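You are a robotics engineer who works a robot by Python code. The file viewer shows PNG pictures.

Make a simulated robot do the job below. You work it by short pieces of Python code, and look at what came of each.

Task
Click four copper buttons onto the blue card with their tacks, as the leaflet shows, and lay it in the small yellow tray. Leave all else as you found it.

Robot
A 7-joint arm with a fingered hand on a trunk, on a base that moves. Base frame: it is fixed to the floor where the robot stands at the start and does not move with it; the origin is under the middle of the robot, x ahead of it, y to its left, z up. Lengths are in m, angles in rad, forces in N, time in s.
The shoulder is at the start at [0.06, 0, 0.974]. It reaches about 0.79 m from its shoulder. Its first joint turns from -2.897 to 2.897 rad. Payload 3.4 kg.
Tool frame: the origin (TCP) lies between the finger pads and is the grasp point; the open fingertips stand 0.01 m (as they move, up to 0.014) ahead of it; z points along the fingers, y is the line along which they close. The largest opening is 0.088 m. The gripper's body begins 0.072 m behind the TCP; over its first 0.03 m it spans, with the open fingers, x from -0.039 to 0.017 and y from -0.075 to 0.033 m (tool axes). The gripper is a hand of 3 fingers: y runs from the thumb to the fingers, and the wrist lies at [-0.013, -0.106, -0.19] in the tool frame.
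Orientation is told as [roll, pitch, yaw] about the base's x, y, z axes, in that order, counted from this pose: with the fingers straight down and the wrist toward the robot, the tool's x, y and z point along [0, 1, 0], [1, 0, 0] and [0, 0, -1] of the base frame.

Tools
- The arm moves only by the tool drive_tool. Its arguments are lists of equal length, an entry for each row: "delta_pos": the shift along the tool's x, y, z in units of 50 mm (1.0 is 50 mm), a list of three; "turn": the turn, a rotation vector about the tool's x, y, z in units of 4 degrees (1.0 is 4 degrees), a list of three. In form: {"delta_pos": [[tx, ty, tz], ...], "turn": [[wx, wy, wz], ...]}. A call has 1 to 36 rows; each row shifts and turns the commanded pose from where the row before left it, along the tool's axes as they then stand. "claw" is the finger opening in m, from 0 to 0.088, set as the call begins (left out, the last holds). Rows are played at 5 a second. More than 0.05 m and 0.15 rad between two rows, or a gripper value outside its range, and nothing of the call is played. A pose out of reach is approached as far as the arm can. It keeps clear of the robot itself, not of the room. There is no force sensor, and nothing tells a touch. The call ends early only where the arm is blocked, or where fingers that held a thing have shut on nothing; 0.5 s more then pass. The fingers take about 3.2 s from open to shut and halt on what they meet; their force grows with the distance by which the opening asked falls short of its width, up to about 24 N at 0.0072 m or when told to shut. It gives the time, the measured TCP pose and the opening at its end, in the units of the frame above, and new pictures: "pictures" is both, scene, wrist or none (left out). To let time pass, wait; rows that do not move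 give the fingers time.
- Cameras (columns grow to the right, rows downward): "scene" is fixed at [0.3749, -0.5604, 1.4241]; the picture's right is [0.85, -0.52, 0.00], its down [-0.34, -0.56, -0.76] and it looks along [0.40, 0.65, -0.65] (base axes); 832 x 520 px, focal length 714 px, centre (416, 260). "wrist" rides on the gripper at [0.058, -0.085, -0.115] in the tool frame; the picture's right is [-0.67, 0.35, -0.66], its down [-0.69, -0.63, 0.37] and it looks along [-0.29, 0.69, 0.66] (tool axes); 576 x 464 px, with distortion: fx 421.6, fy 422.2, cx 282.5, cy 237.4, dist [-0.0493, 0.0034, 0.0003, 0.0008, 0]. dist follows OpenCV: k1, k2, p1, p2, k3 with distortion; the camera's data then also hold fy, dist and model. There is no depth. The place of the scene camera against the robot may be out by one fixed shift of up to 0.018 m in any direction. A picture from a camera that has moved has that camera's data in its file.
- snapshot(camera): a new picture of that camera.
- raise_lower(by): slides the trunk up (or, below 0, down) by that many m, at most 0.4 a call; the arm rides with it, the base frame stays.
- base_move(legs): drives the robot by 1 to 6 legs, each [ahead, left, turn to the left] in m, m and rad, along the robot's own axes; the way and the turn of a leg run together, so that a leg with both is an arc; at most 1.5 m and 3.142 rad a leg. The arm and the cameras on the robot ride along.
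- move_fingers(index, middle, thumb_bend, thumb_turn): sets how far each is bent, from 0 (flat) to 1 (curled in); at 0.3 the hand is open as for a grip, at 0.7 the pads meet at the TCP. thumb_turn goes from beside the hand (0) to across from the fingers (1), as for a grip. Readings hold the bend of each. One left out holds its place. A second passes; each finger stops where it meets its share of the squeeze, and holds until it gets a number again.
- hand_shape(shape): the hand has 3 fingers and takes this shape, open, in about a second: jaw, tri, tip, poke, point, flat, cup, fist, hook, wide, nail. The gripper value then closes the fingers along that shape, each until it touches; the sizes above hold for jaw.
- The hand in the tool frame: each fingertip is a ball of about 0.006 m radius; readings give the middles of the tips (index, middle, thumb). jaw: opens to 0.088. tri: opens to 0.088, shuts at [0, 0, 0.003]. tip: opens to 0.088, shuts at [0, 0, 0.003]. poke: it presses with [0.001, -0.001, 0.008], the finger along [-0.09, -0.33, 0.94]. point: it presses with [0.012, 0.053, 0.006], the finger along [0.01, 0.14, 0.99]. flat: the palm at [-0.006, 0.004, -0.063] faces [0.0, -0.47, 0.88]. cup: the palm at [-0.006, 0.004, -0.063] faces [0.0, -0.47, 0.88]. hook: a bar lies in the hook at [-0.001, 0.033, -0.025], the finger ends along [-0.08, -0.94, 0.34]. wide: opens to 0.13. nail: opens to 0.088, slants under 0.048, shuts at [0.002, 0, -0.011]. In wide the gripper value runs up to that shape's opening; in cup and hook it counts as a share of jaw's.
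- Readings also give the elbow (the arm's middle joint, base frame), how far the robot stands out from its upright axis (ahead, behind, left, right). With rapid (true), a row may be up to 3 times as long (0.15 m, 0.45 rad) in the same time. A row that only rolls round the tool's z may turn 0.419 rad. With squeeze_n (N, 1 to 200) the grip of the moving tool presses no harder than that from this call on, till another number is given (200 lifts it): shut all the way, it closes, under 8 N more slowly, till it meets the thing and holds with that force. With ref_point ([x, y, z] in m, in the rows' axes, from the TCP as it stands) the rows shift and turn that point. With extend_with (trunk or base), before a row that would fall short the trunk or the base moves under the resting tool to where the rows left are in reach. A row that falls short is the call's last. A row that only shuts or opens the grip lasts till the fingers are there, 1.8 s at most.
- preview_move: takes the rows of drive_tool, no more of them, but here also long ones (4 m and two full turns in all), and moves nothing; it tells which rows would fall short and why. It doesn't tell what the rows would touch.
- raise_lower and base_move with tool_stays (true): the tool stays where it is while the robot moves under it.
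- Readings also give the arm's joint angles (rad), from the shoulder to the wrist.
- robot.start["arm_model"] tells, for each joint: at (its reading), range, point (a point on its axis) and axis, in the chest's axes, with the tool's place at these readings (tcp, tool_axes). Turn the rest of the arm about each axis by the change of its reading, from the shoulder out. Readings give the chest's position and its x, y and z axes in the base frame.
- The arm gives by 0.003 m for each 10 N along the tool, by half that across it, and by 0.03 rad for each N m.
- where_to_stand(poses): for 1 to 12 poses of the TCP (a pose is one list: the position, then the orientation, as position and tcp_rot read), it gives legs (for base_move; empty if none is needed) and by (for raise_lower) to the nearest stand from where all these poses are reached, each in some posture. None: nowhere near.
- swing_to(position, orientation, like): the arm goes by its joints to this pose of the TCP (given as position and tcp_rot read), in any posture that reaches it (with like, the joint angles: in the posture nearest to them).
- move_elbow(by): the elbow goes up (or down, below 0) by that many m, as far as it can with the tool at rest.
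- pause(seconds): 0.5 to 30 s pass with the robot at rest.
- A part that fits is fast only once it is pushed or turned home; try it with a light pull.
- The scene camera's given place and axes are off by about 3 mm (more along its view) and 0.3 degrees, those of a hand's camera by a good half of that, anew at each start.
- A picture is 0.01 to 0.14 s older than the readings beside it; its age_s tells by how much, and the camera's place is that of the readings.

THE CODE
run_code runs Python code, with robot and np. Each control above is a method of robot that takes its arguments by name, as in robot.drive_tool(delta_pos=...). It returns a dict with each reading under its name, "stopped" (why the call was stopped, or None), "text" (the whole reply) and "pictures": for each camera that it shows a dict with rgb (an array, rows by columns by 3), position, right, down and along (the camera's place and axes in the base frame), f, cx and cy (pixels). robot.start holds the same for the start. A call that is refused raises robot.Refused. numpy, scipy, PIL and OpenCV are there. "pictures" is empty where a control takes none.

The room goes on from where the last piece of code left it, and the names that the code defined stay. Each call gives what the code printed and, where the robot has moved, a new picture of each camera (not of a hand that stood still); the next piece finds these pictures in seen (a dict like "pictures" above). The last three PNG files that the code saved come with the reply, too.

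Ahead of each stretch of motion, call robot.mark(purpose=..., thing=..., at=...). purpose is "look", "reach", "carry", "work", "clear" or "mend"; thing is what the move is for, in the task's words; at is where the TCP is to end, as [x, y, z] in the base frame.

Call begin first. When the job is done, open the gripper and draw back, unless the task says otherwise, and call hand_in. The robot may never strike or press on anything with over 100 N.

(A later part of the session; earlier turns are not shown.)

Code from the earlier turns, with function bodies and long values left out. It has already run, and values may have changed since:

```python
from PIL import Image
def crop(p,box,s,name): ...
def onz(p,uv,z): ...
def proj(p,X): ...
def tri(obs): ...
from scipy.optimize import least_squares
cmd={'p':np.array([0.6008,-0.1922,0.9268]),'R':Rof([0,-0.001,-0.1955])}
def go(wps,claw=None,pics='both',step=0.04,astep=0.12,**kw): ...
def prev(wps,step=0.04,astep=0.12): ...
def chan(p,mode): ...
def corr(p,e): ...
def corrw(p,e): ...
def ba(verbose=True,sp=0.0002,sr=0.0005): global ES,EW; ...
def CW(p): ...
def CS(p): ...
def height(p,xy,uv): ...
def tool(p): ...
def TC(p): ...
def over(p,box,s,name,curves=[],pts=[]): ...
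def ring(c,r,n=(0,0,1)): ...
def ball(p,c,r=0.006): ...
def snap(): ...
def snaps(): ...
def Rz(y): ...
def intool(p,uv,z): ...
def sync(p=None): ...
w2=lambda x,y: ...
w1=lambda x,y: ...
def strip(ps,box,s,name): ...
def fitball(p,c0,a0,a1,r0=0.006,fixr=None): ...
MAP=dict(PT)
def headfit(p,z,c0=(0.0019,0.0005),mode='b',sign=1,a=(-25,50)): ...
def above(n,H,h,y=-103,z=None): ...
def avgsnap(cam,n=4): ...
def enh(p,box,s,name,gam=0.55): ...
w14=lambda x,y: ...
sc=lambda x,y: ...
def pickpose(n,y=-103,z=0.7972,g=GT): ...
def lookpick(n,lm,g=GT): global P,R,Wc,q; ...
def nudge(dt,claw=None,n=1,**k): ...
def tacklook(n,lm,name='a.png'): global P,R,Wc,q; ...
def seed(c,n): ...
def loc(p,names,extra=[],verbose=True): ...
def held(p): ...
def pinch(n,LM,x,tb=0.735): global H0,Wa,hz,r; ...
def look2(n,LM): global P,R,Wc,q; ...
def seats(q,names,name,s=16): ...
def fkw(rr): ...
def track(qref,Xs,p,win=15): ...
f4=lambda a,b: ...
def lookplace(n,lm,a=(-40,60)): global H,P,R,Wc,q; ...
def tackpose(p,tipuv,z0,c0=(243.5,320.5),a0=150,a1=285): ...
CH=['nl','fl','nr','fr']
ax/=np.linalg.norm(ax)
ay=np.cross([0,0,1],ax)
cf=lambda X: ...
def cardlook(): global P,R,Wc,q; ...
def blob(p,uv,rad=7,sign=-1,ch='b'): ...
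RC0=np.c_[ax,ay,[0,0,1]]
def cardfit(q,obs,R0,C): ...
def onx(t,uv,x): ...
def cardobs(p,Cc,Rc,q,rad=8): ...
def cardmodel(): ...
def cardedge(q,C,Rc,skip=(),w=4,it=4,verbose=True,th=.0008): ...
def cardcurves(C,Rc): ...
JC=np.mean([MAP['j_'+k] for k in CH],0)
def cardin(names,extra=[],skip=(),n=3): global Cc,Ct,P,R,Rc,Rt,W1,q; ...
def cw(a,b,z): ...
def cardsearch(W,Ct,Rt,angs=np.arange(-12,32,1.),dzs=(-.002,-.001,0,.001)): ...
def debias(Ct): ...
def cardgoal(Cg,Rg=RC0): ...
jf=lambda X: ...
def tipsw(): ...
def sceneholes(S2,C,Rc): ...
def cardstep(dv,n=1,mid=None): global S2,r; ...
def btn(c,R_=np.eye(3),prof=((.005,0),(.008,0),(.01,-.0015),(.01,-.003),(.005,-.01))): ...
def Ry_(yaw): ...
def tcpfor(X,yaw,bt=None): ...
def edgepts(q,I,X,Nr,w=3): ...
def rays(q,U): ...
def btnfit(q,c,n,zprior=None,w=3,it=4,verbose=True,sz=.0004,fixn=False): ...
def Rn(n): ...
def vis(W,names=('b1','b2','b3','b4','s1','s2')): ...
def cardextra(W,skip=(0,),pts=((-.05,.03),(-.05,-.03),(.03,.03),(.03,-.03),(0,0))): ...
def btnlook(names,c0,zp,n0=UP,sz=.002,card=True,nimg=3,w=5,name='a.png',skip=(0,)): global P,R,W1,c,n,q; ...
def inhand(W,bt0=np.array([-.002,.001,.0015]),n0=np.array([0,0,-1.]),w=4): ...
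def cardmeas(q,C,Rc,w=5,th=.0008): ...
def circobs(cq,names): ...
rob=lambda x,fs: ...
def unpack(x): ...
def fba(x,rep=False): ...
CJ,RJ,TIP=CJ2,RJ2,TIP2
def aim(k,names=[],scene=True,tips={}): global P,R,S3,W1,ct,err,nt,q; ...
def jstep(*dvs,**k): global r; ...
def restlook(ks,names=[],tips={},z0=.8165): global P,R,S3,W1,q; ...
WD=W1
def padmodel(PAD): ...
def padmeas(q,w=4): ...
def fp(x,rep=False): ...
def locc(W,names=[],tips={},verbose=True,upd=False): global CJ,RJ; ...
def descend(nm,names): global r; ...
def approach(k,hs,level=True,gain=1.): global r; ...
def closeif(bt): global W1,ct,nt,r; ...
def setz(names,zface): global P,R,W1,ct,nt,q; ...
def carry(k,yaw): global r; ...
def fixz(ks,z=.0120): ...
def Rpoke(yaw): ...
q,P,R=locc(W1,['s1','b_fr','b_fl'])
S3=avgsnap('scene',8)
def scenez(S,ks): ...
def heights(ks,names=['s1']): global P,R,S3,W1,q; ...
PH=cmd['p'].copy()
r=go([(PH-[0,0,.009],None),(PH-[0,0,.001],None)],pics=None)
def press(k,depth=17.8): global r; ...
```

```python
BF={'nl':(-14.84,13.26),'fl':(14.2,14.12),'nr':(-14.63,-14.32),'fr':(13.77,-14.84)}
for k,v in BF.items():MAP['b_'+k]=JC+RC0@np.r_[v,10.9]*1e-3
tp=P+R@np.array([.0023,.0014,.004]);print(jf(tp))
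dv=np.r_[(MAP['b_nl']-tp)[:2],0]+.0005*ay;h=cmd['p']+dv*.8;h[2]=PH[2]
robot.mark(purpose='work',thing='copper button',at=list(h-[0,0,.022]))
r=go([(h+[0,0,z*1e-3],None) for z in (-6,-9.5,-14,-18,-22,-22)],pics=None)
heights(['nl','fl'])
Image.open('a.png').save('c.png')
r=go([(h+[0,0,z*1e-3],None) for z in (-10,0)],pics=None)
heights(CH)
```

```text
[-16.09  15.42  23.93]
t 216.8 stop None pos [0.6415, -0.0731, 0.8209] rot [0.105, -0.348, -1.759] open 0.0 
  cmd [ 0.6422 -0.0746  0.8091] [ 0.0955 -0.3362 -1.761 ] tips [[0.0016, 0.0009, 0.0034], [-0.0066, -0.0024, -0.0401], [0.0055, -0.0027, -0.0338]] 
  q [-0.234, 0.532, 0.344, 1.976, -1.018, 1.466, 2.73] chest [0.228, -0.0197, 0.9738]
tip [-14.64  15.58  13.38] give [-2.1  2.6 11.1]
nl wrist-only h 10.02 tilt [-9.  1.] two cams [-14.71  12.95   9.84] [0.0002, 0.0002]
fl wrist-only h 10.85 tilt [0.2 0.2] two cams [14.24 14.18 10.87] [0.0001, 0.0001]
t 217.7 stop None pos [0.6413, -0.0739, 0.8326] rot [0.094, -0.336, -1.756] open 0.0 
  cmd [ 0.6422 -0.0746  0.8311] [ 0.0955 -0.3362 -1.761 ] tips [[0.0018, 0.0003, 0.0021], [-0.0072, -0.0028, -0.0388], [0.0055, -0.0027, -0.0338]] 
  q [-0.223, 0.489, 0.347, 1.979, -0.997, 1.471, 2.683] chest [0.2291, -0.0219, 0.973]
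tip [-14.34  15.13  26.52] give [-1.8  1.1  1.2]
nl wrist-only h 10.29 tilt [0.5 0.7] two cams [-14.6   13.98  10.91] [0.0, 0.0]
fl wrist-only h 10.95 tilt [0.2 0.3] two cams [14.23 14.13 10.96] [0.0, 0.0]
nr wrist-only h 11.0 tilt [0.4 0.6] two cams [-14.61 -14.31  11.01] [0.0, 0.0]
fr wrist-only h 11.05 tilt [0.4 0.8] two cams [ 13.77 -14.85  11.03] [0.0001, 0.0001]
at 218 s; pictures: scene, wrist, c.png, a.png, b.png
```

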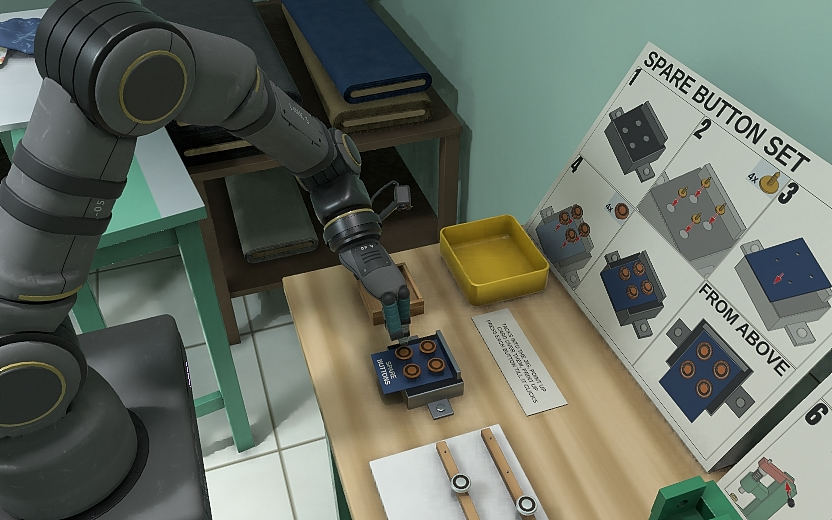

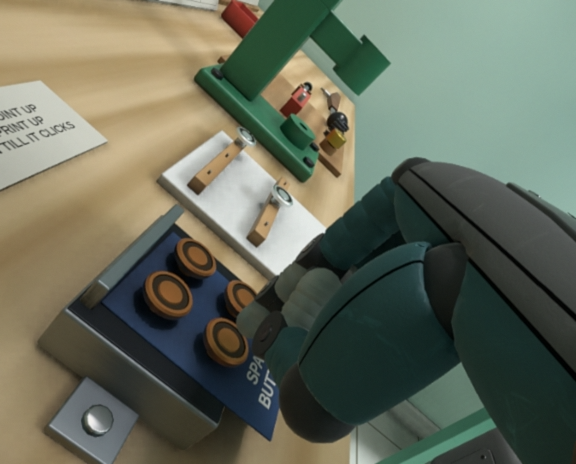

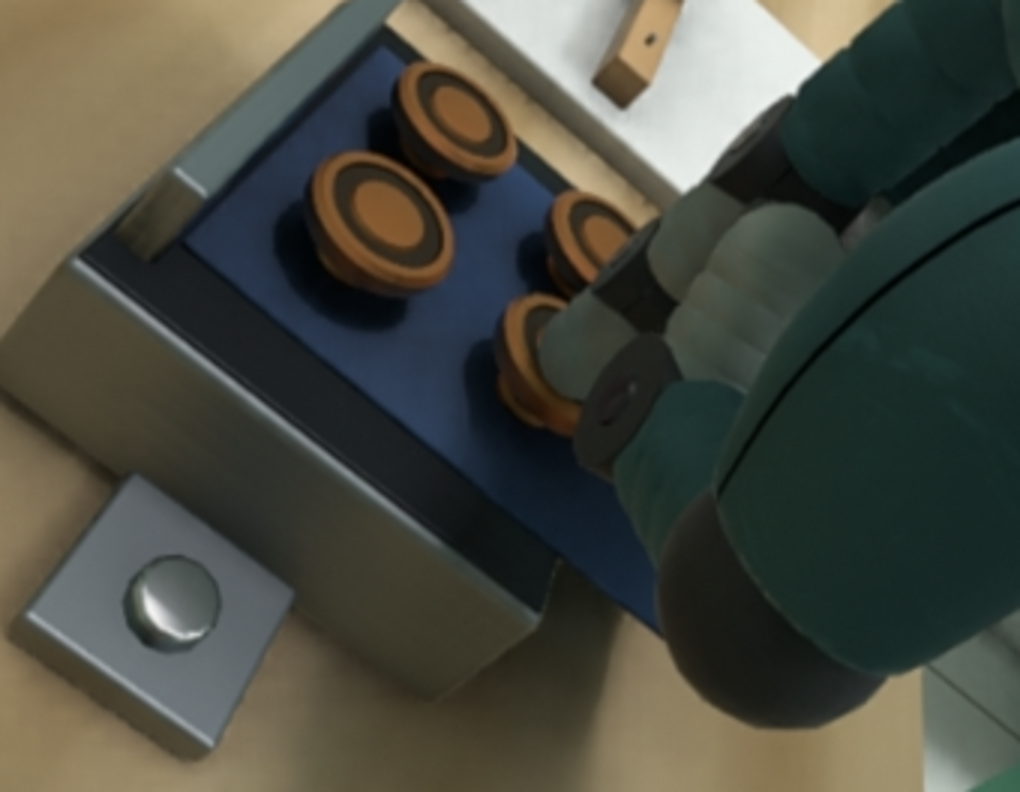

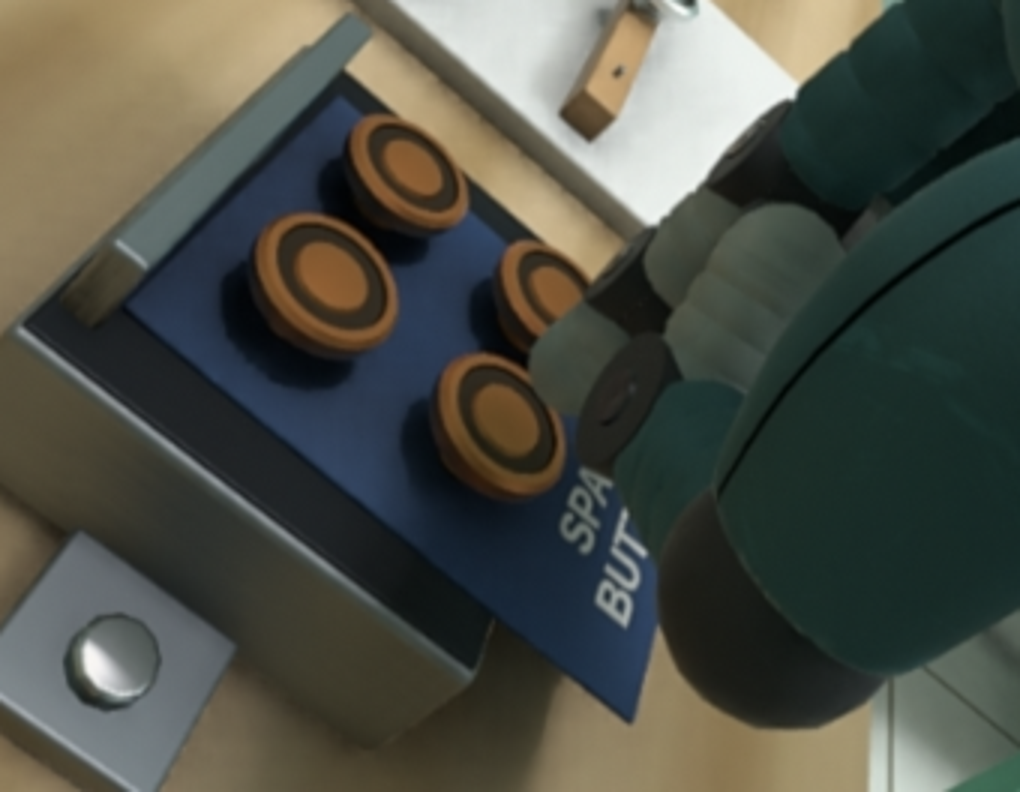

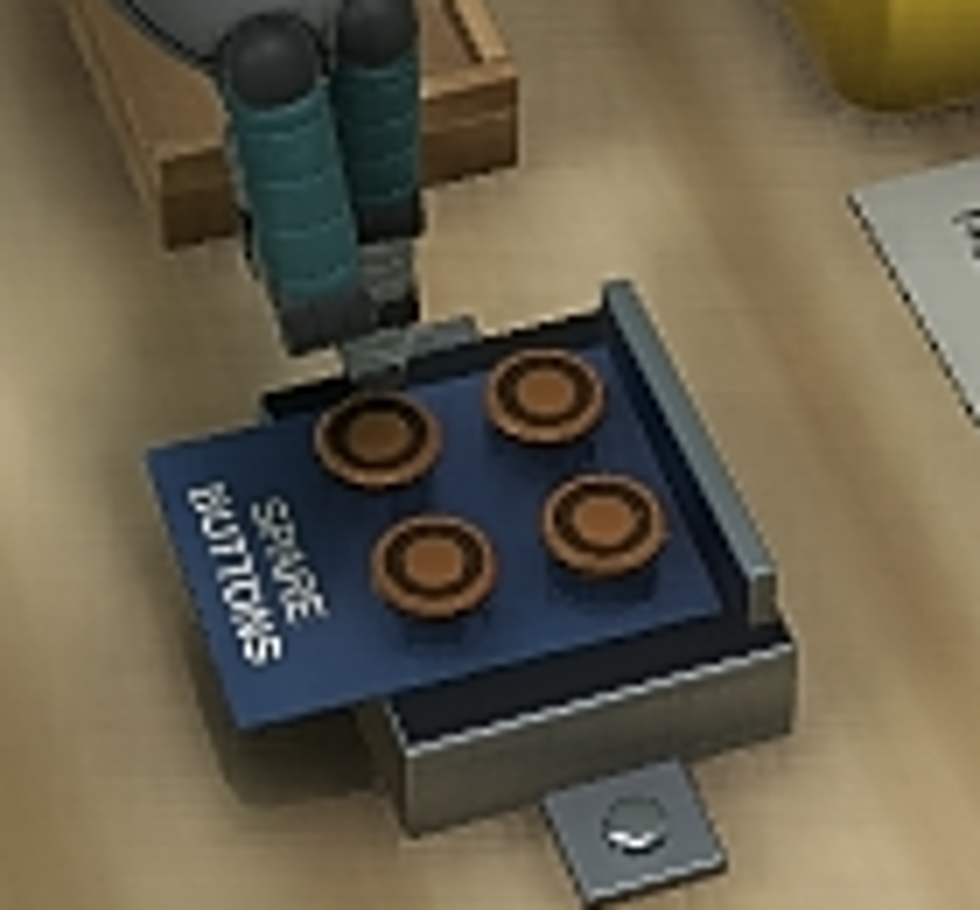

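```python
MAP['b_nl']=JC+RC0@np.array([-14.6,13.98,10.9])*1e-3
qD,_,_=locc(WD,[],verbose=False)
cs=CS(S3)
over(cs,(420,190,580,320),7,'a.png')
over(qD,(120,0,380,150),4,'b.png')
```

```text
at 218 s; pictures: a.png, b.png
```

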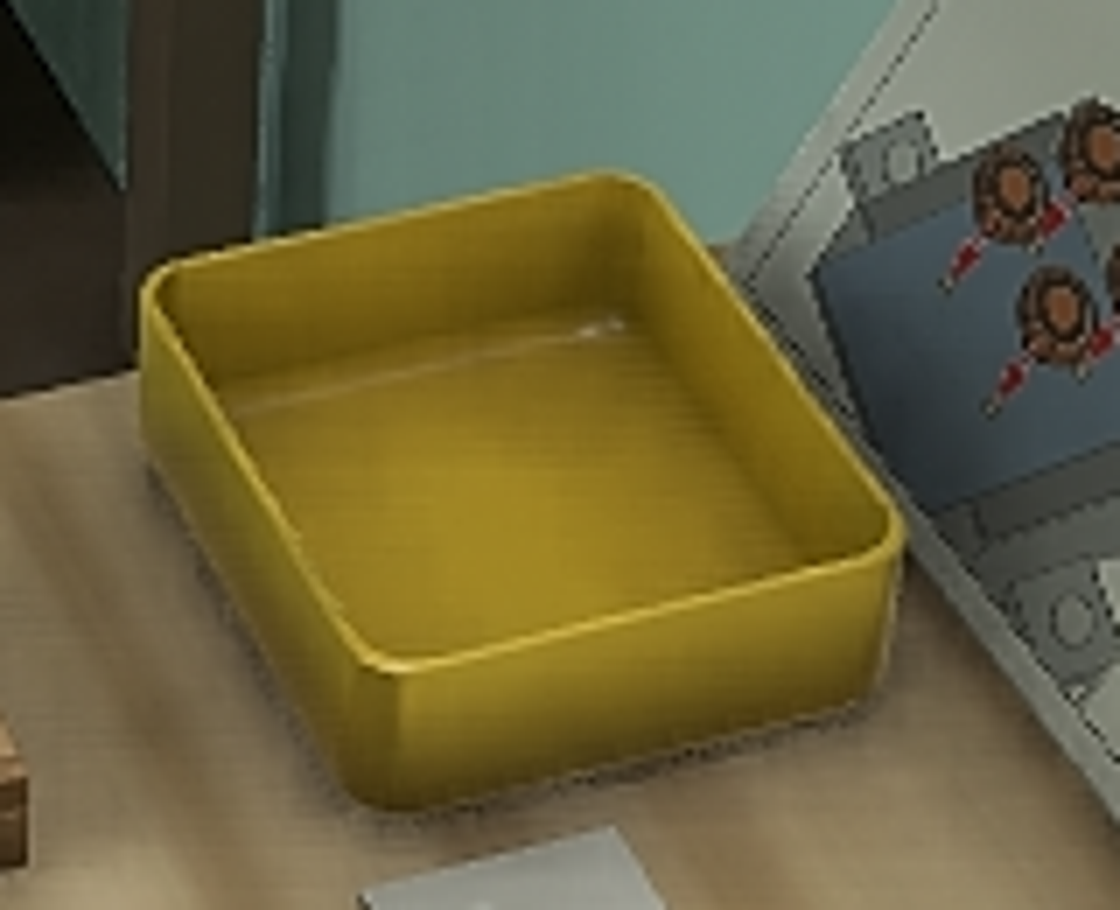

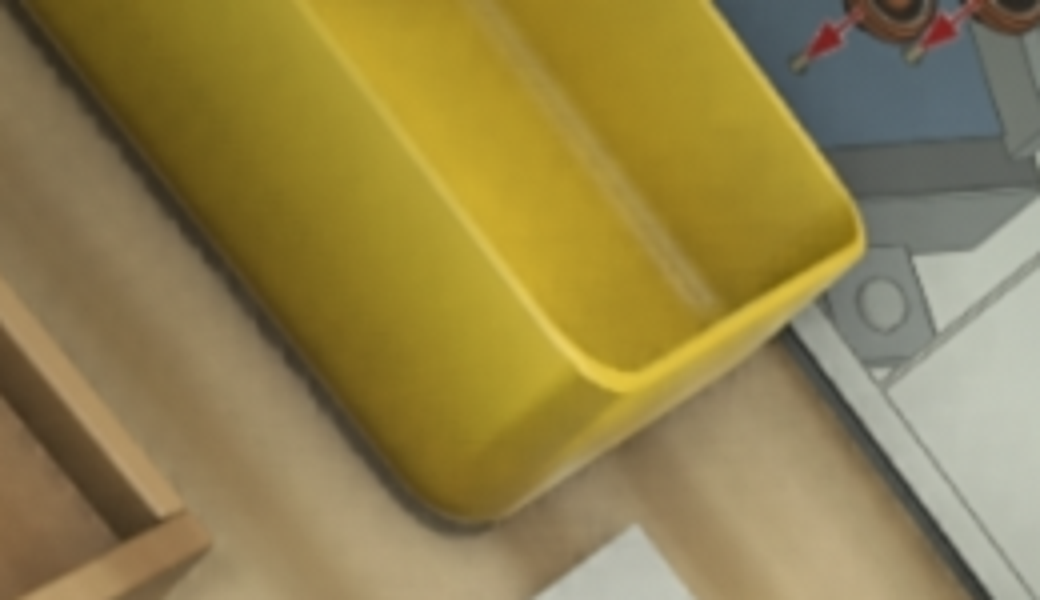

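```python
sa=lambda u:(420+u[0]/7-.5,190+u[1]/7-.5);wb=lambda u:(120+u[0]/4-.5,u[1]/4-.5)
E=[('n',cs,sa((165,330))),('n',cs,sa((330,615))),('r',cs,sa((450,657))),('r',cs,sa((840,562))),('f',cs,sa((680,212))),('f',cs,sa((870,470))),('l',cs,sa((200,259))),('l',cs,sa((570,180))),
   ('n',qD,wb((305,5))),('n',qD,wb((555,335))),('r',qD,wb((680,357))),('r',qD,wb((820,270))),('f',qD,wb((715,8))),('f',qD,wb((840,187)))]
def ft(x):
    o=[]
    for k,cam,u in E:
        X=(onz(cam,u,x[4])-JC)@RC0;o.append({'n':X[0]-x[0],'f':X[0]-x[1],'r':X[1]-x[2],'l':X[1]-x[3]}[k]*1e3)
    return o
st=least_squares(ft,[.1,.2,.08,.2,.82],x_scale=1e-3);print(st.x,np.round(st.fun,1))
TR=JC+RC0@np.array([st.x[:2].mean(),st.x[2:4].mean(),0]);TR[2]=st.x[4];print(TR)
print('tray foot',[jf(onz(cs,sa(u),.7797)) for u in((450,803),(840,712))],[jf(onz(qD,wb(u),.7797)) for u in((40,20),(400,480))])
print('note corner',tri([(cs,sa((614,828))),(qD,wb((638,525)))]))
print('leaflet foot',jf(onz(cs,sa((1118,828)),.7797)),jf(onz(cs,(709,472),.7797)),'pt',jf(tri([(cs,sa((1073,620))),(qD,wb((882,303)))])[0]),jf(tri([(cs,sa((993,405))),(qD,wb((915,55)))])[0]))
gc=np.mean([MAP['b_'+k] for k in CH],0);print(jf(gc))
for yaw in (-102.5,-12.5):
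    prev([(gc+[0,0,.02],Ry_(-102.5)),(gc+[0,0,.002],None),(gc+[0,0,.04],None),(np.r_[TR[:2],.856],Ry_(yaw)),(np.r_[TR[:2],.795],None)],astep=.14)
```

```text
[0.0985 0.2079 0.0846 0.2067 0.8203] [ 0.2 -0.6 -0.   0.5  0.3  0.1  0.  -0.   0.4 -0.  -0.4 -0.1  0.5 -1. ]
[0.8342 0.0166 0.8203]
tray foot [array([118.1 ,  88.02, -23.6 ]), array([197.  ,  86.81, -23.6 ])] [array([103.28, 181.64, -23.6 ]), array([102.73,  97.1 , -23.6 ])]
note corner (array([ 0.8077, -0.0554,  0.7826]), [0.0001, 0.0001])
leaflet foot [231.2   42.24 -23.6 ] [ 239.7  -214.64  -23.6 ] pt [236.6   75.58  -2.36] [230.36 105.01  31.7 ]
[-0.31 -0.27 10.9 ]
13 would fall short: row 11 (row 11: the arm is stretched; short by 0.006 m and 0.0 rad; another posture of the arm reaches the last pose; with extend_with the robot looks for a place from which the rows are in reach)
fingertips at the last pose, as now bent (base frame): [[0.835, 0.016, 0.793], [0.826, 0.021, 0.834], [0.838, 0.018, 0.829]]
19 every row is in reach
fingertips at the last pose, as now bent (base frame): [[0.833, 0.018, 0.793], [0.828, 0.01, 0.834], [0.83, 0.021, 0.829]]
at 218 s; pictures: scene, wrist
```

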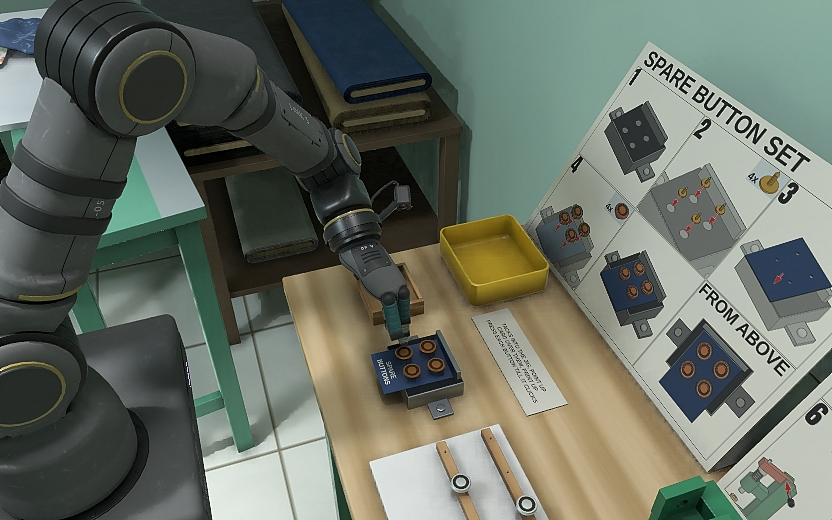

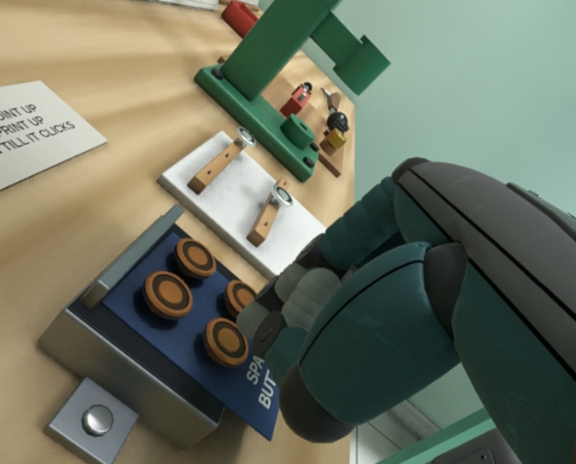

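```python
GP=JC+RC0@np.array([.25,-3.1,10.95+1.7])*1e-3
OFF=np.array([-.0012,.0008,.0005])
tg=GP-OFF
robot.mark(purpose='reach',thing='blue card',at=list(tg))
r=go([(tg+[0,0,.019],Ry_(-100.1))],pics=None)
r=robot.hand_shape(shape='jaw');print(r['fingertips'],r['opening'])
r=go([(tg+[0,0,.019-.001*i],None) for i in range(1,8)],claw=.047,pics=None,squeeze_n=12)
W1=avgsnap('wrist',3);q,P,R=locc(W1,['s2','b_fr','b_fl']);print(jf(P),[jf(x) for x in tipsw()])
over(q,(110,190,370,464),4,'a.png',[ball(q,x,rr) for x,rr in zip(tipsw(),(.0057,.0057,.00635))])
```

```text
t 218.8 stop None pos [0.6536, -0.0967, 0.835] rot [-0.003, 0.002, -1.745] open 0.0 
  cmd [ 0.6544 -0.0972  0.8345] [ 0.003   0.001  -1.7471] tips [[0.0022, 0.0, 0.0031], [-0.0067, -0.0029, -0.0405], [0.0055, -0.0027, -0.0338]] 
  q [0.007, 0.36, 0.353, 1.96, -0.787, 1.216, 2.316] chest [0.2292, -0.022, 0.9732]
[[0.004, 0.0432, 0.004], [-0.0089, 0.0465, 0.0036], [-0.0007, -0.0468, 0.002]] 0.081
t 222.8 stop None pos [0.6543, -0.0981, 0.8286] rot [-0.003, 0.002, -1.747] open 0.0479 
  cmd [ 0.6544 -0.0972  0.8275] [ 0.003   0.001  -1.7471] tips [[0.0045, 0.0287, 0.003], [-0.0096, 0.0301, 0.0029], [0.0002, -0.0298, 0.0035]] 
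  q [0.002, 0.375, 0.347, 1.967, -0.798, 1.203, 2.335] chest [0.2292, -0.022, 0.9732]
  card [28  7 28 10] [3.81, 0.58, -0.05, 0.43] pad [29  6 25 27] [-0.02, -0.19, 0.05, -0.19] [ 0.01 -0.    0.03 -0.01  0.06 -0.08] 
  corr [-0.4 -0.1 -0.1  0.9  0.4  0.7] card shift [-0.05  0.04] -0.4
locc [ 0.6534 -0.0959  0.8285] minus cmd [-1.07  1.38  1.09]
[ 0.25 -2.5  25.24] [array([  6.31, -31.69,  20.92]), array([ -7.73, -33.6 ,  21.04]), array([-0.12, 26.62, 20.65])]
at 223 s; pictures: scene, wrist, a.png
```

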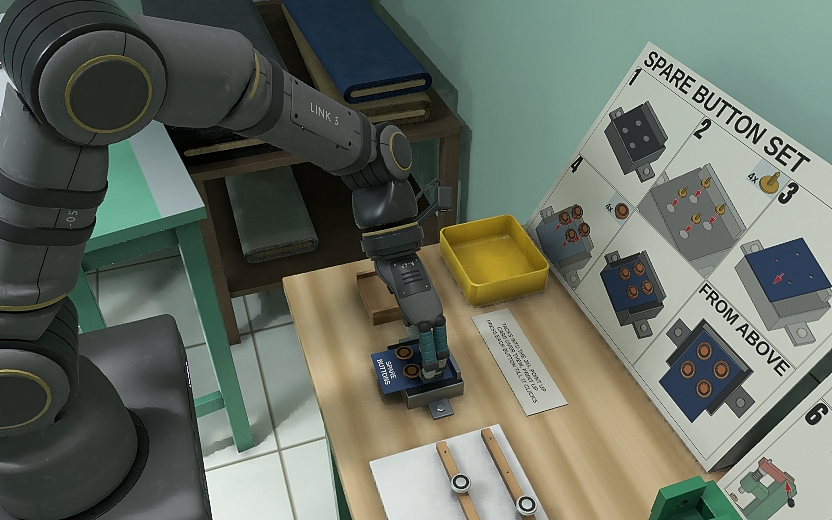

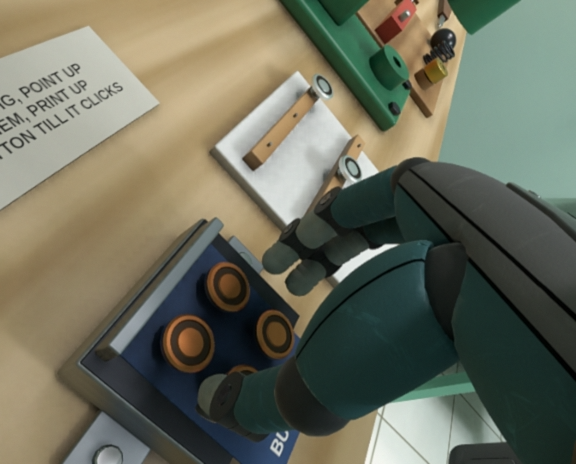

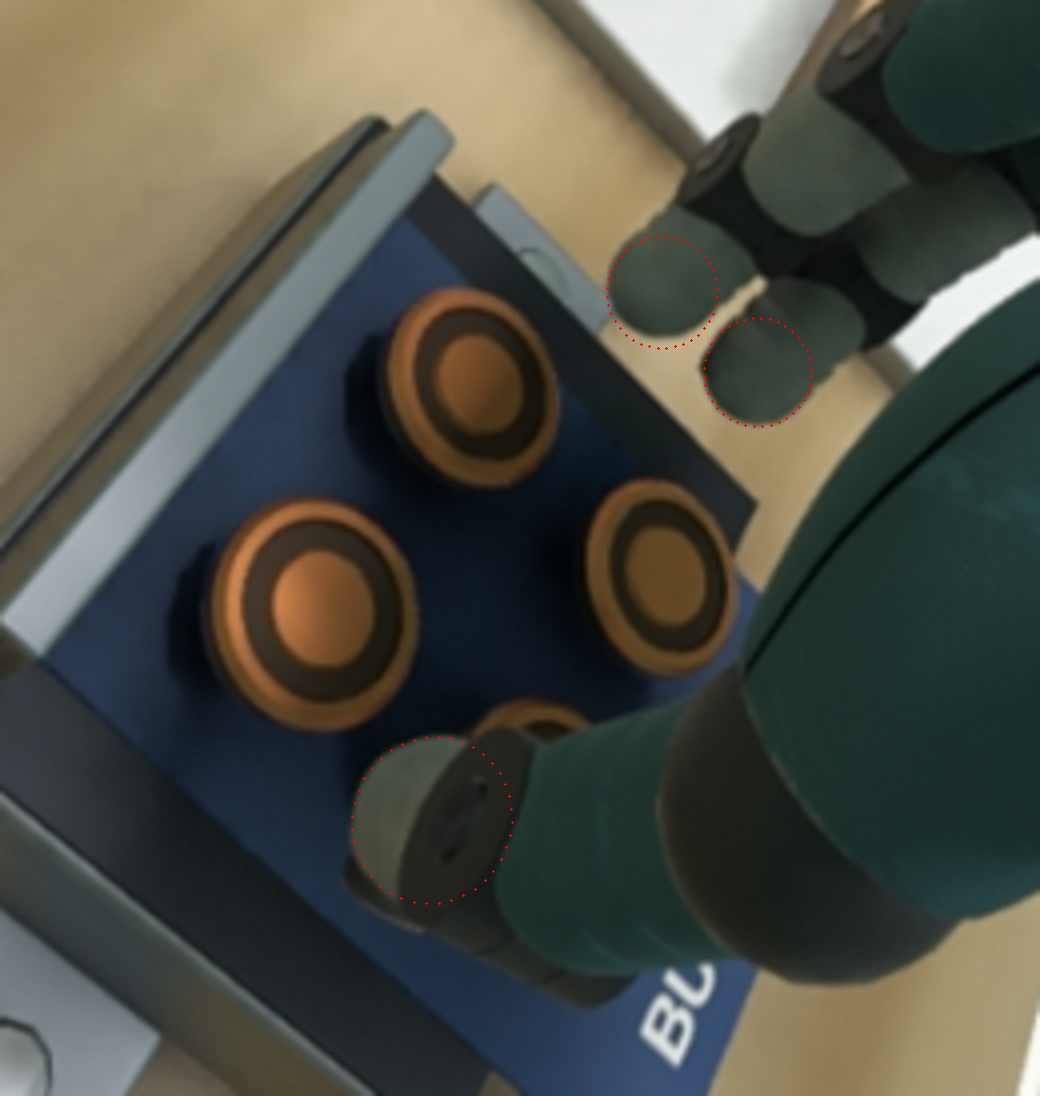

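```python
dv=(GP-P)@RC0*1e3+[0,0,.4]
jstep([dv[0],dv[1],dv[2]*.55],dv)
W1=avgsnap('wrist',3);q,P,R=locc(W1,['s2','b_fr','b_fl'],verbose=False);print(jf(P),[jf(x) for x in tipsw()])
dv=(GP-P)@RC0*1e3;print(dv)
if abs(dv[2])<.9 and np.abs(dv).max()<1.5:
    jstep(*[dv*.8]*6,claw=.033,squeeze_n=3)
    W1=avgsnap('wrist',3);q,P,R=locc(W1,['s2'],verbose=False);print(jf(P),[jf(x) for x in tipsw()]);fixz(['fl','fr','nr'],.0109)
over(q,(110,190,370,464),4,'a.png')
```

```text
t 223.6 stop None pos [0.6531, -0.0972, 0.8163] rot [-0.003, 0.0, -1.747] open 0.0479 
  cmd [ 0.6543 -0.0978  0.8153] [ 0.003   0.001  -1.7471] tips [[0.0045, 0.0287, 0.003], [-0.0096, 0.0301, 0.0029], [0.0002, -0.0298, 0.0035]] 
  q [-0.007, 0.405, 0.339, 1.97, -0.815, 1.182, 2.361] chest [0.2292, -0.022, 0.9732]
[ 0.4  -2.54 13.64] [array([  6.47, -31.72,   9.35]), array([ -7.57, -33.65,   9.48]), array([ 0.01, 26.58,  9.01])]
[-0.1467 -0.5604 -0.9865]
at 224 s; pictures: scene, wrist, a.png
```

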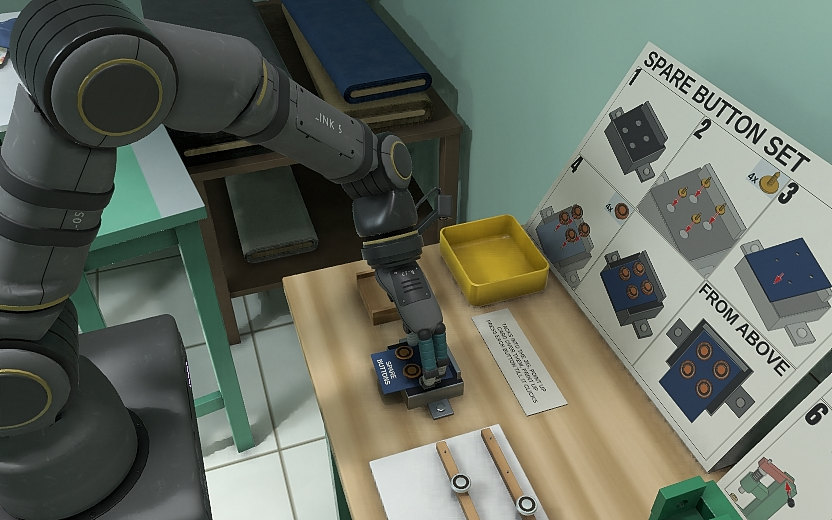

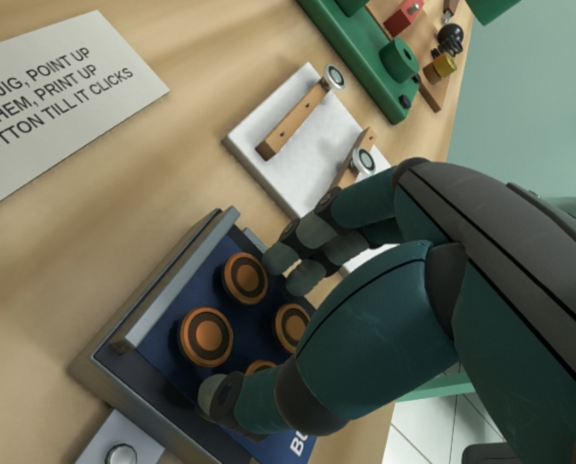

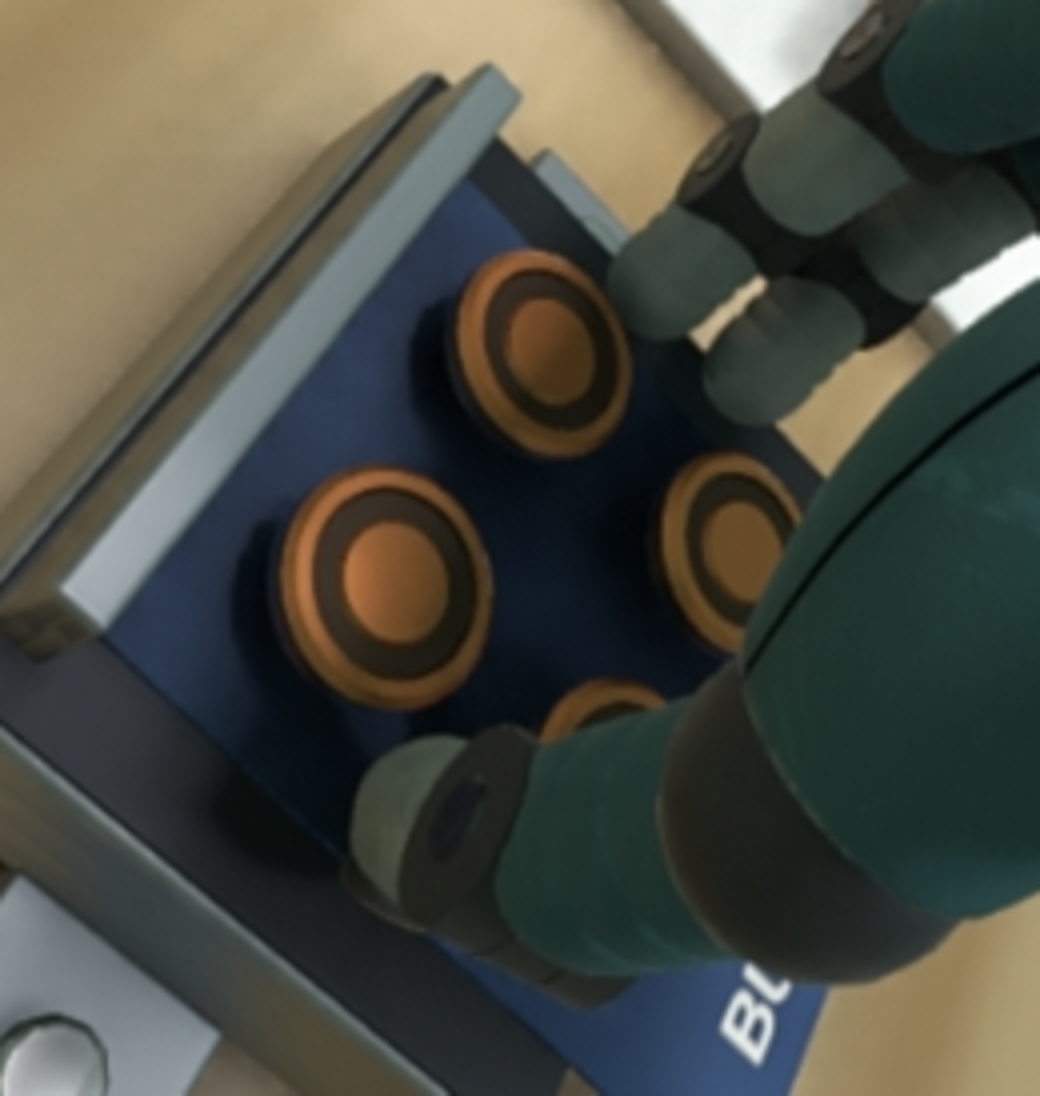

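```python
jstep(*[[-.1,-.2,-.8]]*6,claw=.033,squeeze_n=3)
W1=avgsnap('wrist',3);q,P,R=locc(W1,['s2'],verbose=False);print(jf(P),[jf(x) for x in tipsw()]);fixz(['fl','fr','nr'],.0109)
over(q,(110,190,370,464),4,'a.png')
WG,PG,RG=W1,P.copy(),R.copy()
```

```text
t 225.5 stop None pos [0.6534, -0.0995, 0.8159] rot [-0.003, 0.002, -1.747] open 0.035 
  cmd [ 0.6542 -0.098   0.8145] [ 0.003   0.001  -1.7471] tips [[0.0053, 0.0218, 0.0027], [-0.0089, 0.0222, 0.0027], [-0.0002, -0.0244, 0.0017]] 
  q [-0.005, 0.407, 0.337, 1.974, -0.817, 1.176, 2.363] chest [0.2292, -0.022, 0.9732]
[ 0.14 -3.86 11.92] [array([  6.73, -26.12,   7.94]), array([ -7.44, -27.04,   7.99]), array([-0.44, 19.84,  9.08])]
fl [ 0.62 -1.41 10.98] [ 1.9 -1.8]
fr [ 0.54  0.5  10.98] [1.5 2.6]
nr [-0.38  0.38 10.92] [0.1 2.8]
at 226 s; pictures: scene, wrist, a.png
```

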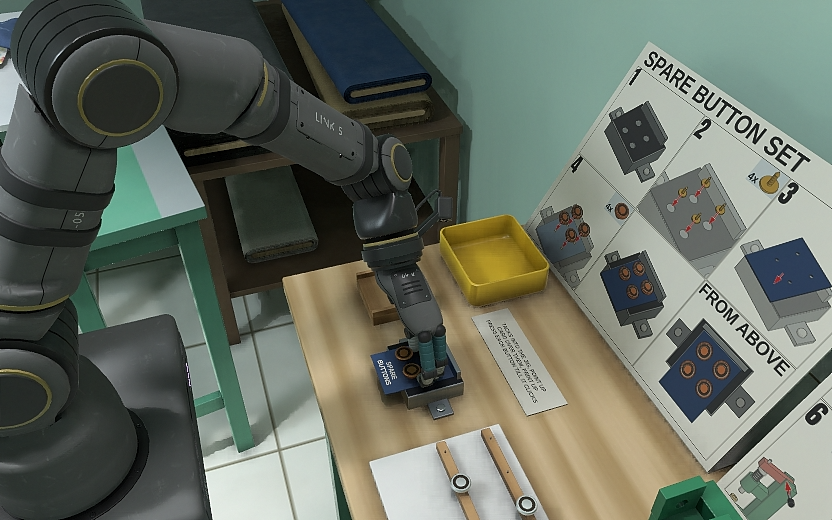

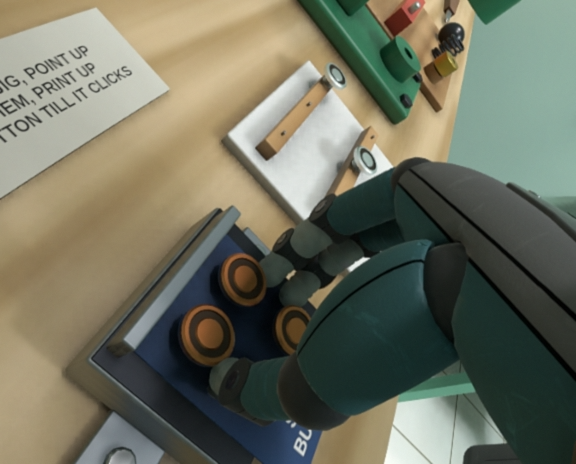

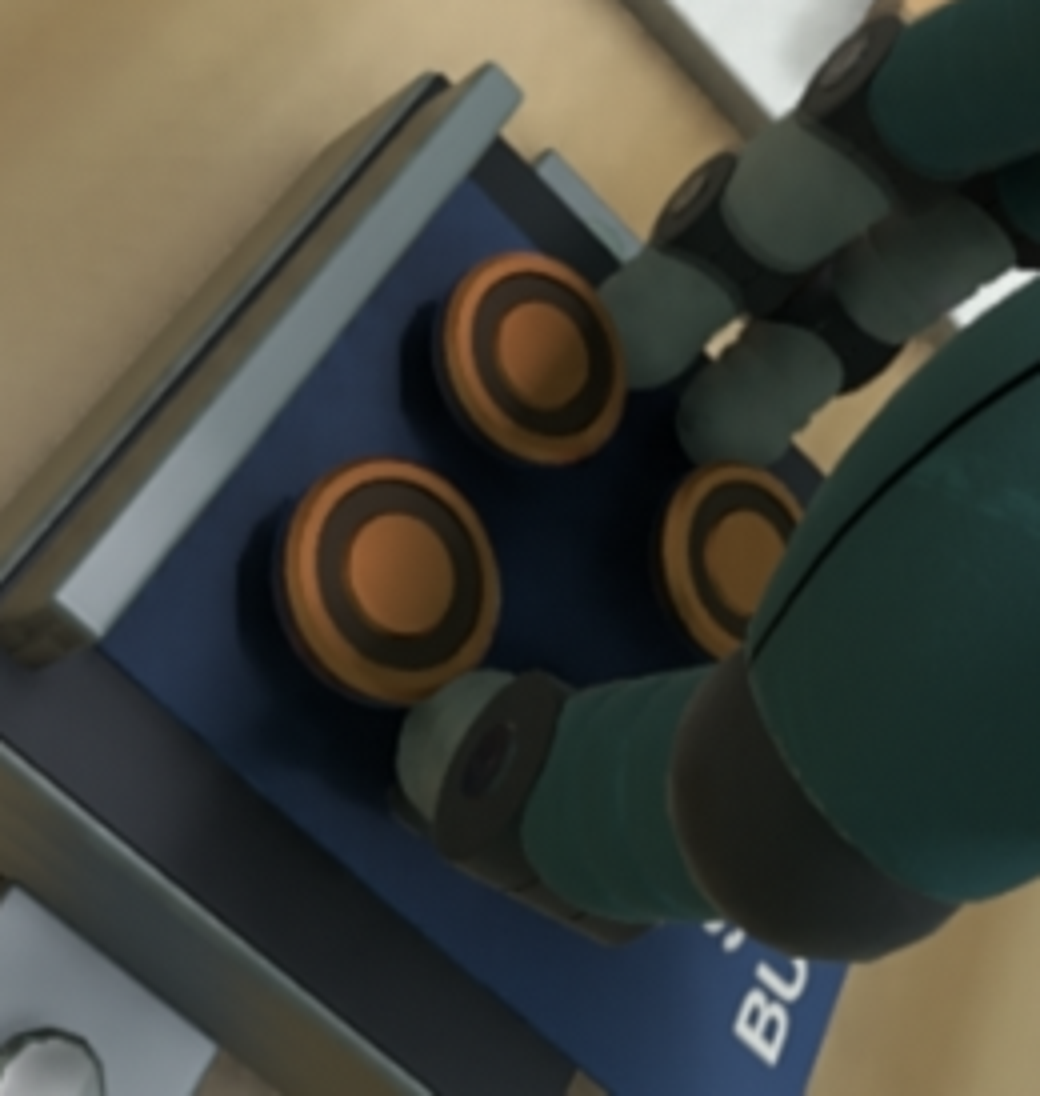

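```python
robot.mark(purpose='carry',thing='blue card',at=[0.836,0.026,0.797])
S0=avgsnap('scene',3)
jstep([0,0,1.5],[0,0,3],[0,0,5],[0,-0.5,8],[0,-1,12],[0,-1.5,17])
W1=avgsnap('wrist',3);S1=avgsnap('scene',3)
Image.fromarray(np.hstack([WG['rgb'] if isinstance(WG,dict) else WG,W1['rgb']])).save('a.png')
u=proj(S1,JC)[0] if proj(S1,JC).ndim>1 else proj(S1,JC)
print(u)
box=(int(u[0]-50),int(u[1]-50),int(u[0]+50),int(u[1]+35))
crop(S0,box,6,'b.png');crop(S1,box,6,'c.png')
```

```text
t 227.8 stop None pos [0.6514, -0.1, 0.8322] rot [-0.003, 0.002, -1.747] open 0.0334 
  cmd [ 0.6539 -0.0995  0.8315] [ 0.003   0.001  -1.7471] tips [[0.005, 0.0224, 0.0028], [-0.0089, 0.0222, 0.0027], [0.0004, -0.0226, 0.0023]] 
  q [0.003, 0.363, 0.34, 1.97, -0.792, 1.201, 2.32] chest [0.2291, -0.022, 0.9732]
[411.5037 362.7221]
at 228 s; pictures: scene, wrist, a.png, b.png, c.png
```

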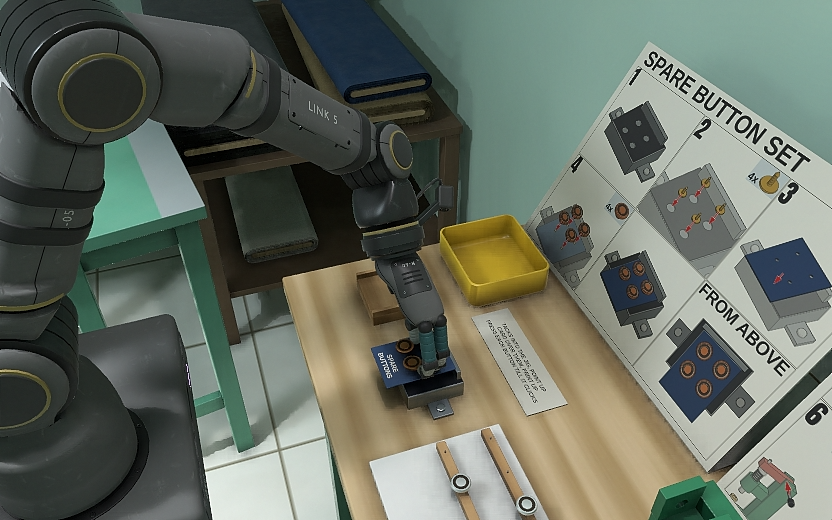

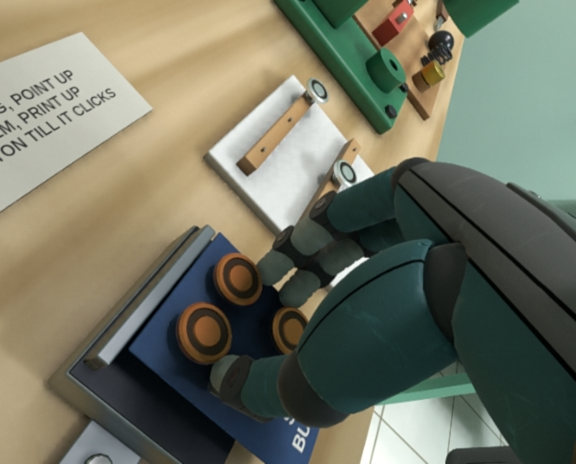

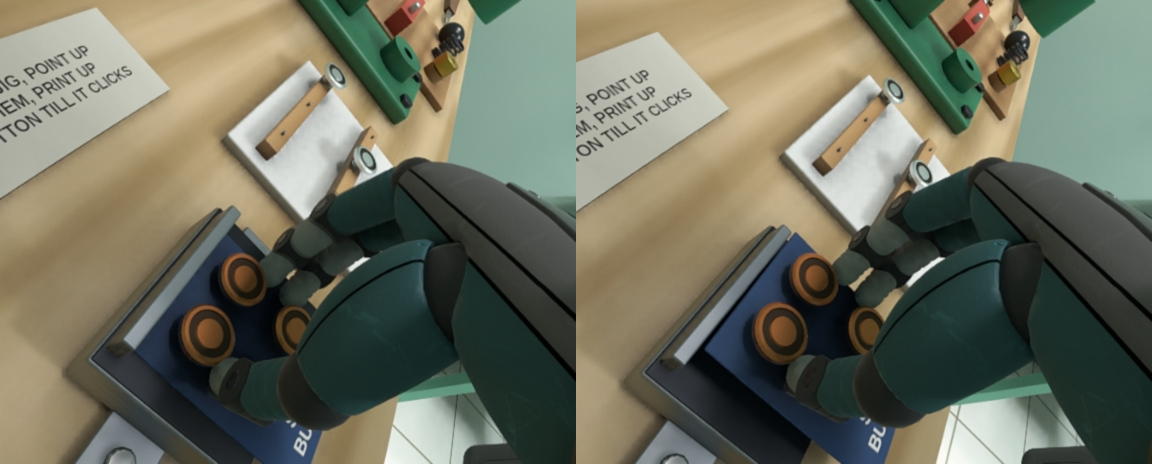

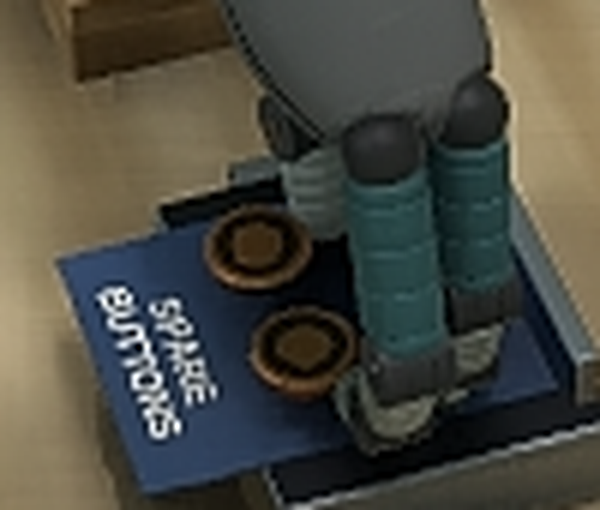

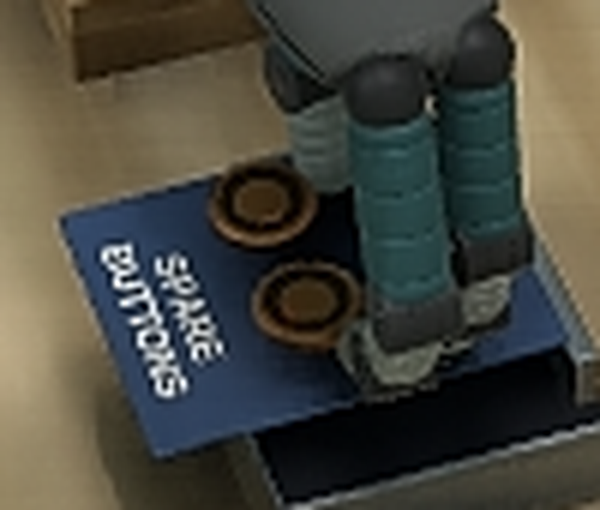

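```python
print(TR,ax,ay)
T=np.array([TR[0],TR[1],0.0])+np.array(list(ay)+[0])[:3]*0.010+np.array(list(ax)+[0])[:3]*0.001
p0=cmd['p'].copy()
def P(f,z): 
    q=p0+(T-p0)*f;q[2]=z;return q
wps=[(P(0.04,0.846),-97),(P(0.15,0.857),-86),(P(0.9,0.857),-18),(P(1,0.846),-11),(P(1,0.835),-11)]
prev(wps,astep=0.10)
print(T)
```

```text
[0.8342 0.0166 0.8203] [ 0.9774 -0.2116  0.    ] [ 0.2116  0.9774 -0.    ]
18 every row is in reach
fingertips at the last pose, as now bent (base frame): [[0.859, 0.026, 0.832], [0.857, 0.012, 0.832], [0.813, 0.03, 0.833]]
[0.8373 0.0262 0.    ]
at 228 s; pictures: scene, wrist
```

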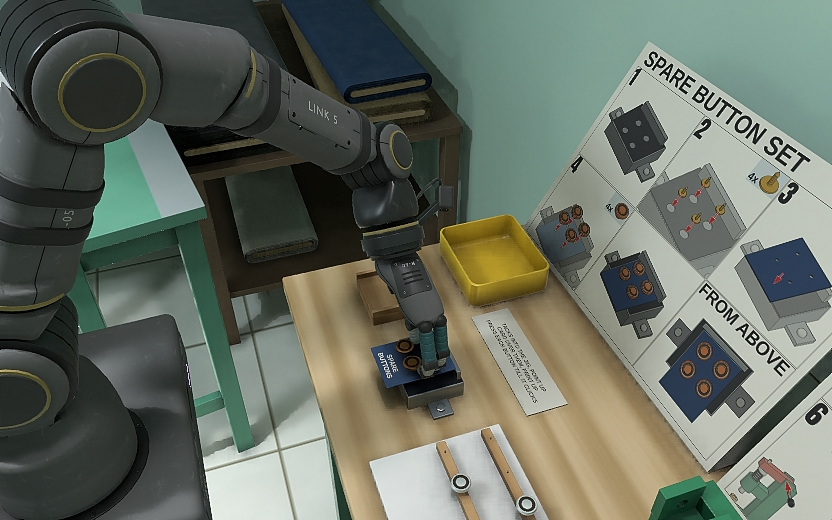

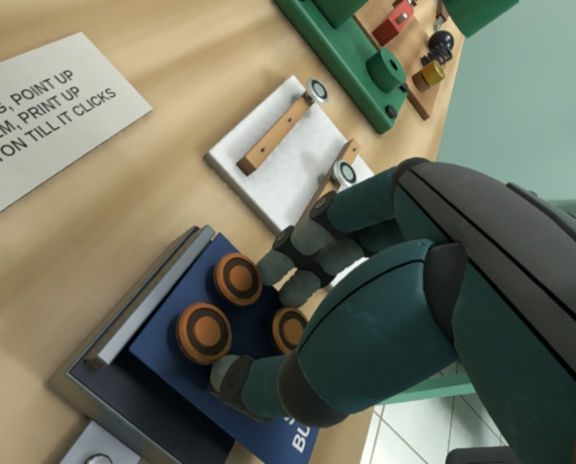

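```python
wps=[(P(0.04,0.846),-97),(P(0.15,0.857),-86),(P(0.9,0.857),-18),(P(0.985,0.849),-12),(P(1,0.838),-11)]
r=go(wps,astep=0.10,pics=None)
W2=avgsnap('wrist',3);S2=avgsnap('scene',6)
crop(S2,box,7,'b.png')
crop(S2,(425,190,575,320),5,'c.png')
```

```text
t 232.4 stop None pos [0.8345, 0.0259, 0.8374] rot [0.0, 0.004, -0.188] open 0.0341 
  cmd [0.8373 0.0262 0.838 ] [ 0.     0.    -0.192] tips [[0.005, 0.0224, 0.0028], [-0.0089, 0.0222, 0.0027], [0.0004, -0.0226, 0.0023]] 
  q [0.112, 0.654, 0.604, 1.595, -1.091, 0.581, 1.098] chest [0.2294, -0.022, 0.9733]
at 232 s; pictures: scene, wrist, b.png, c.png
```

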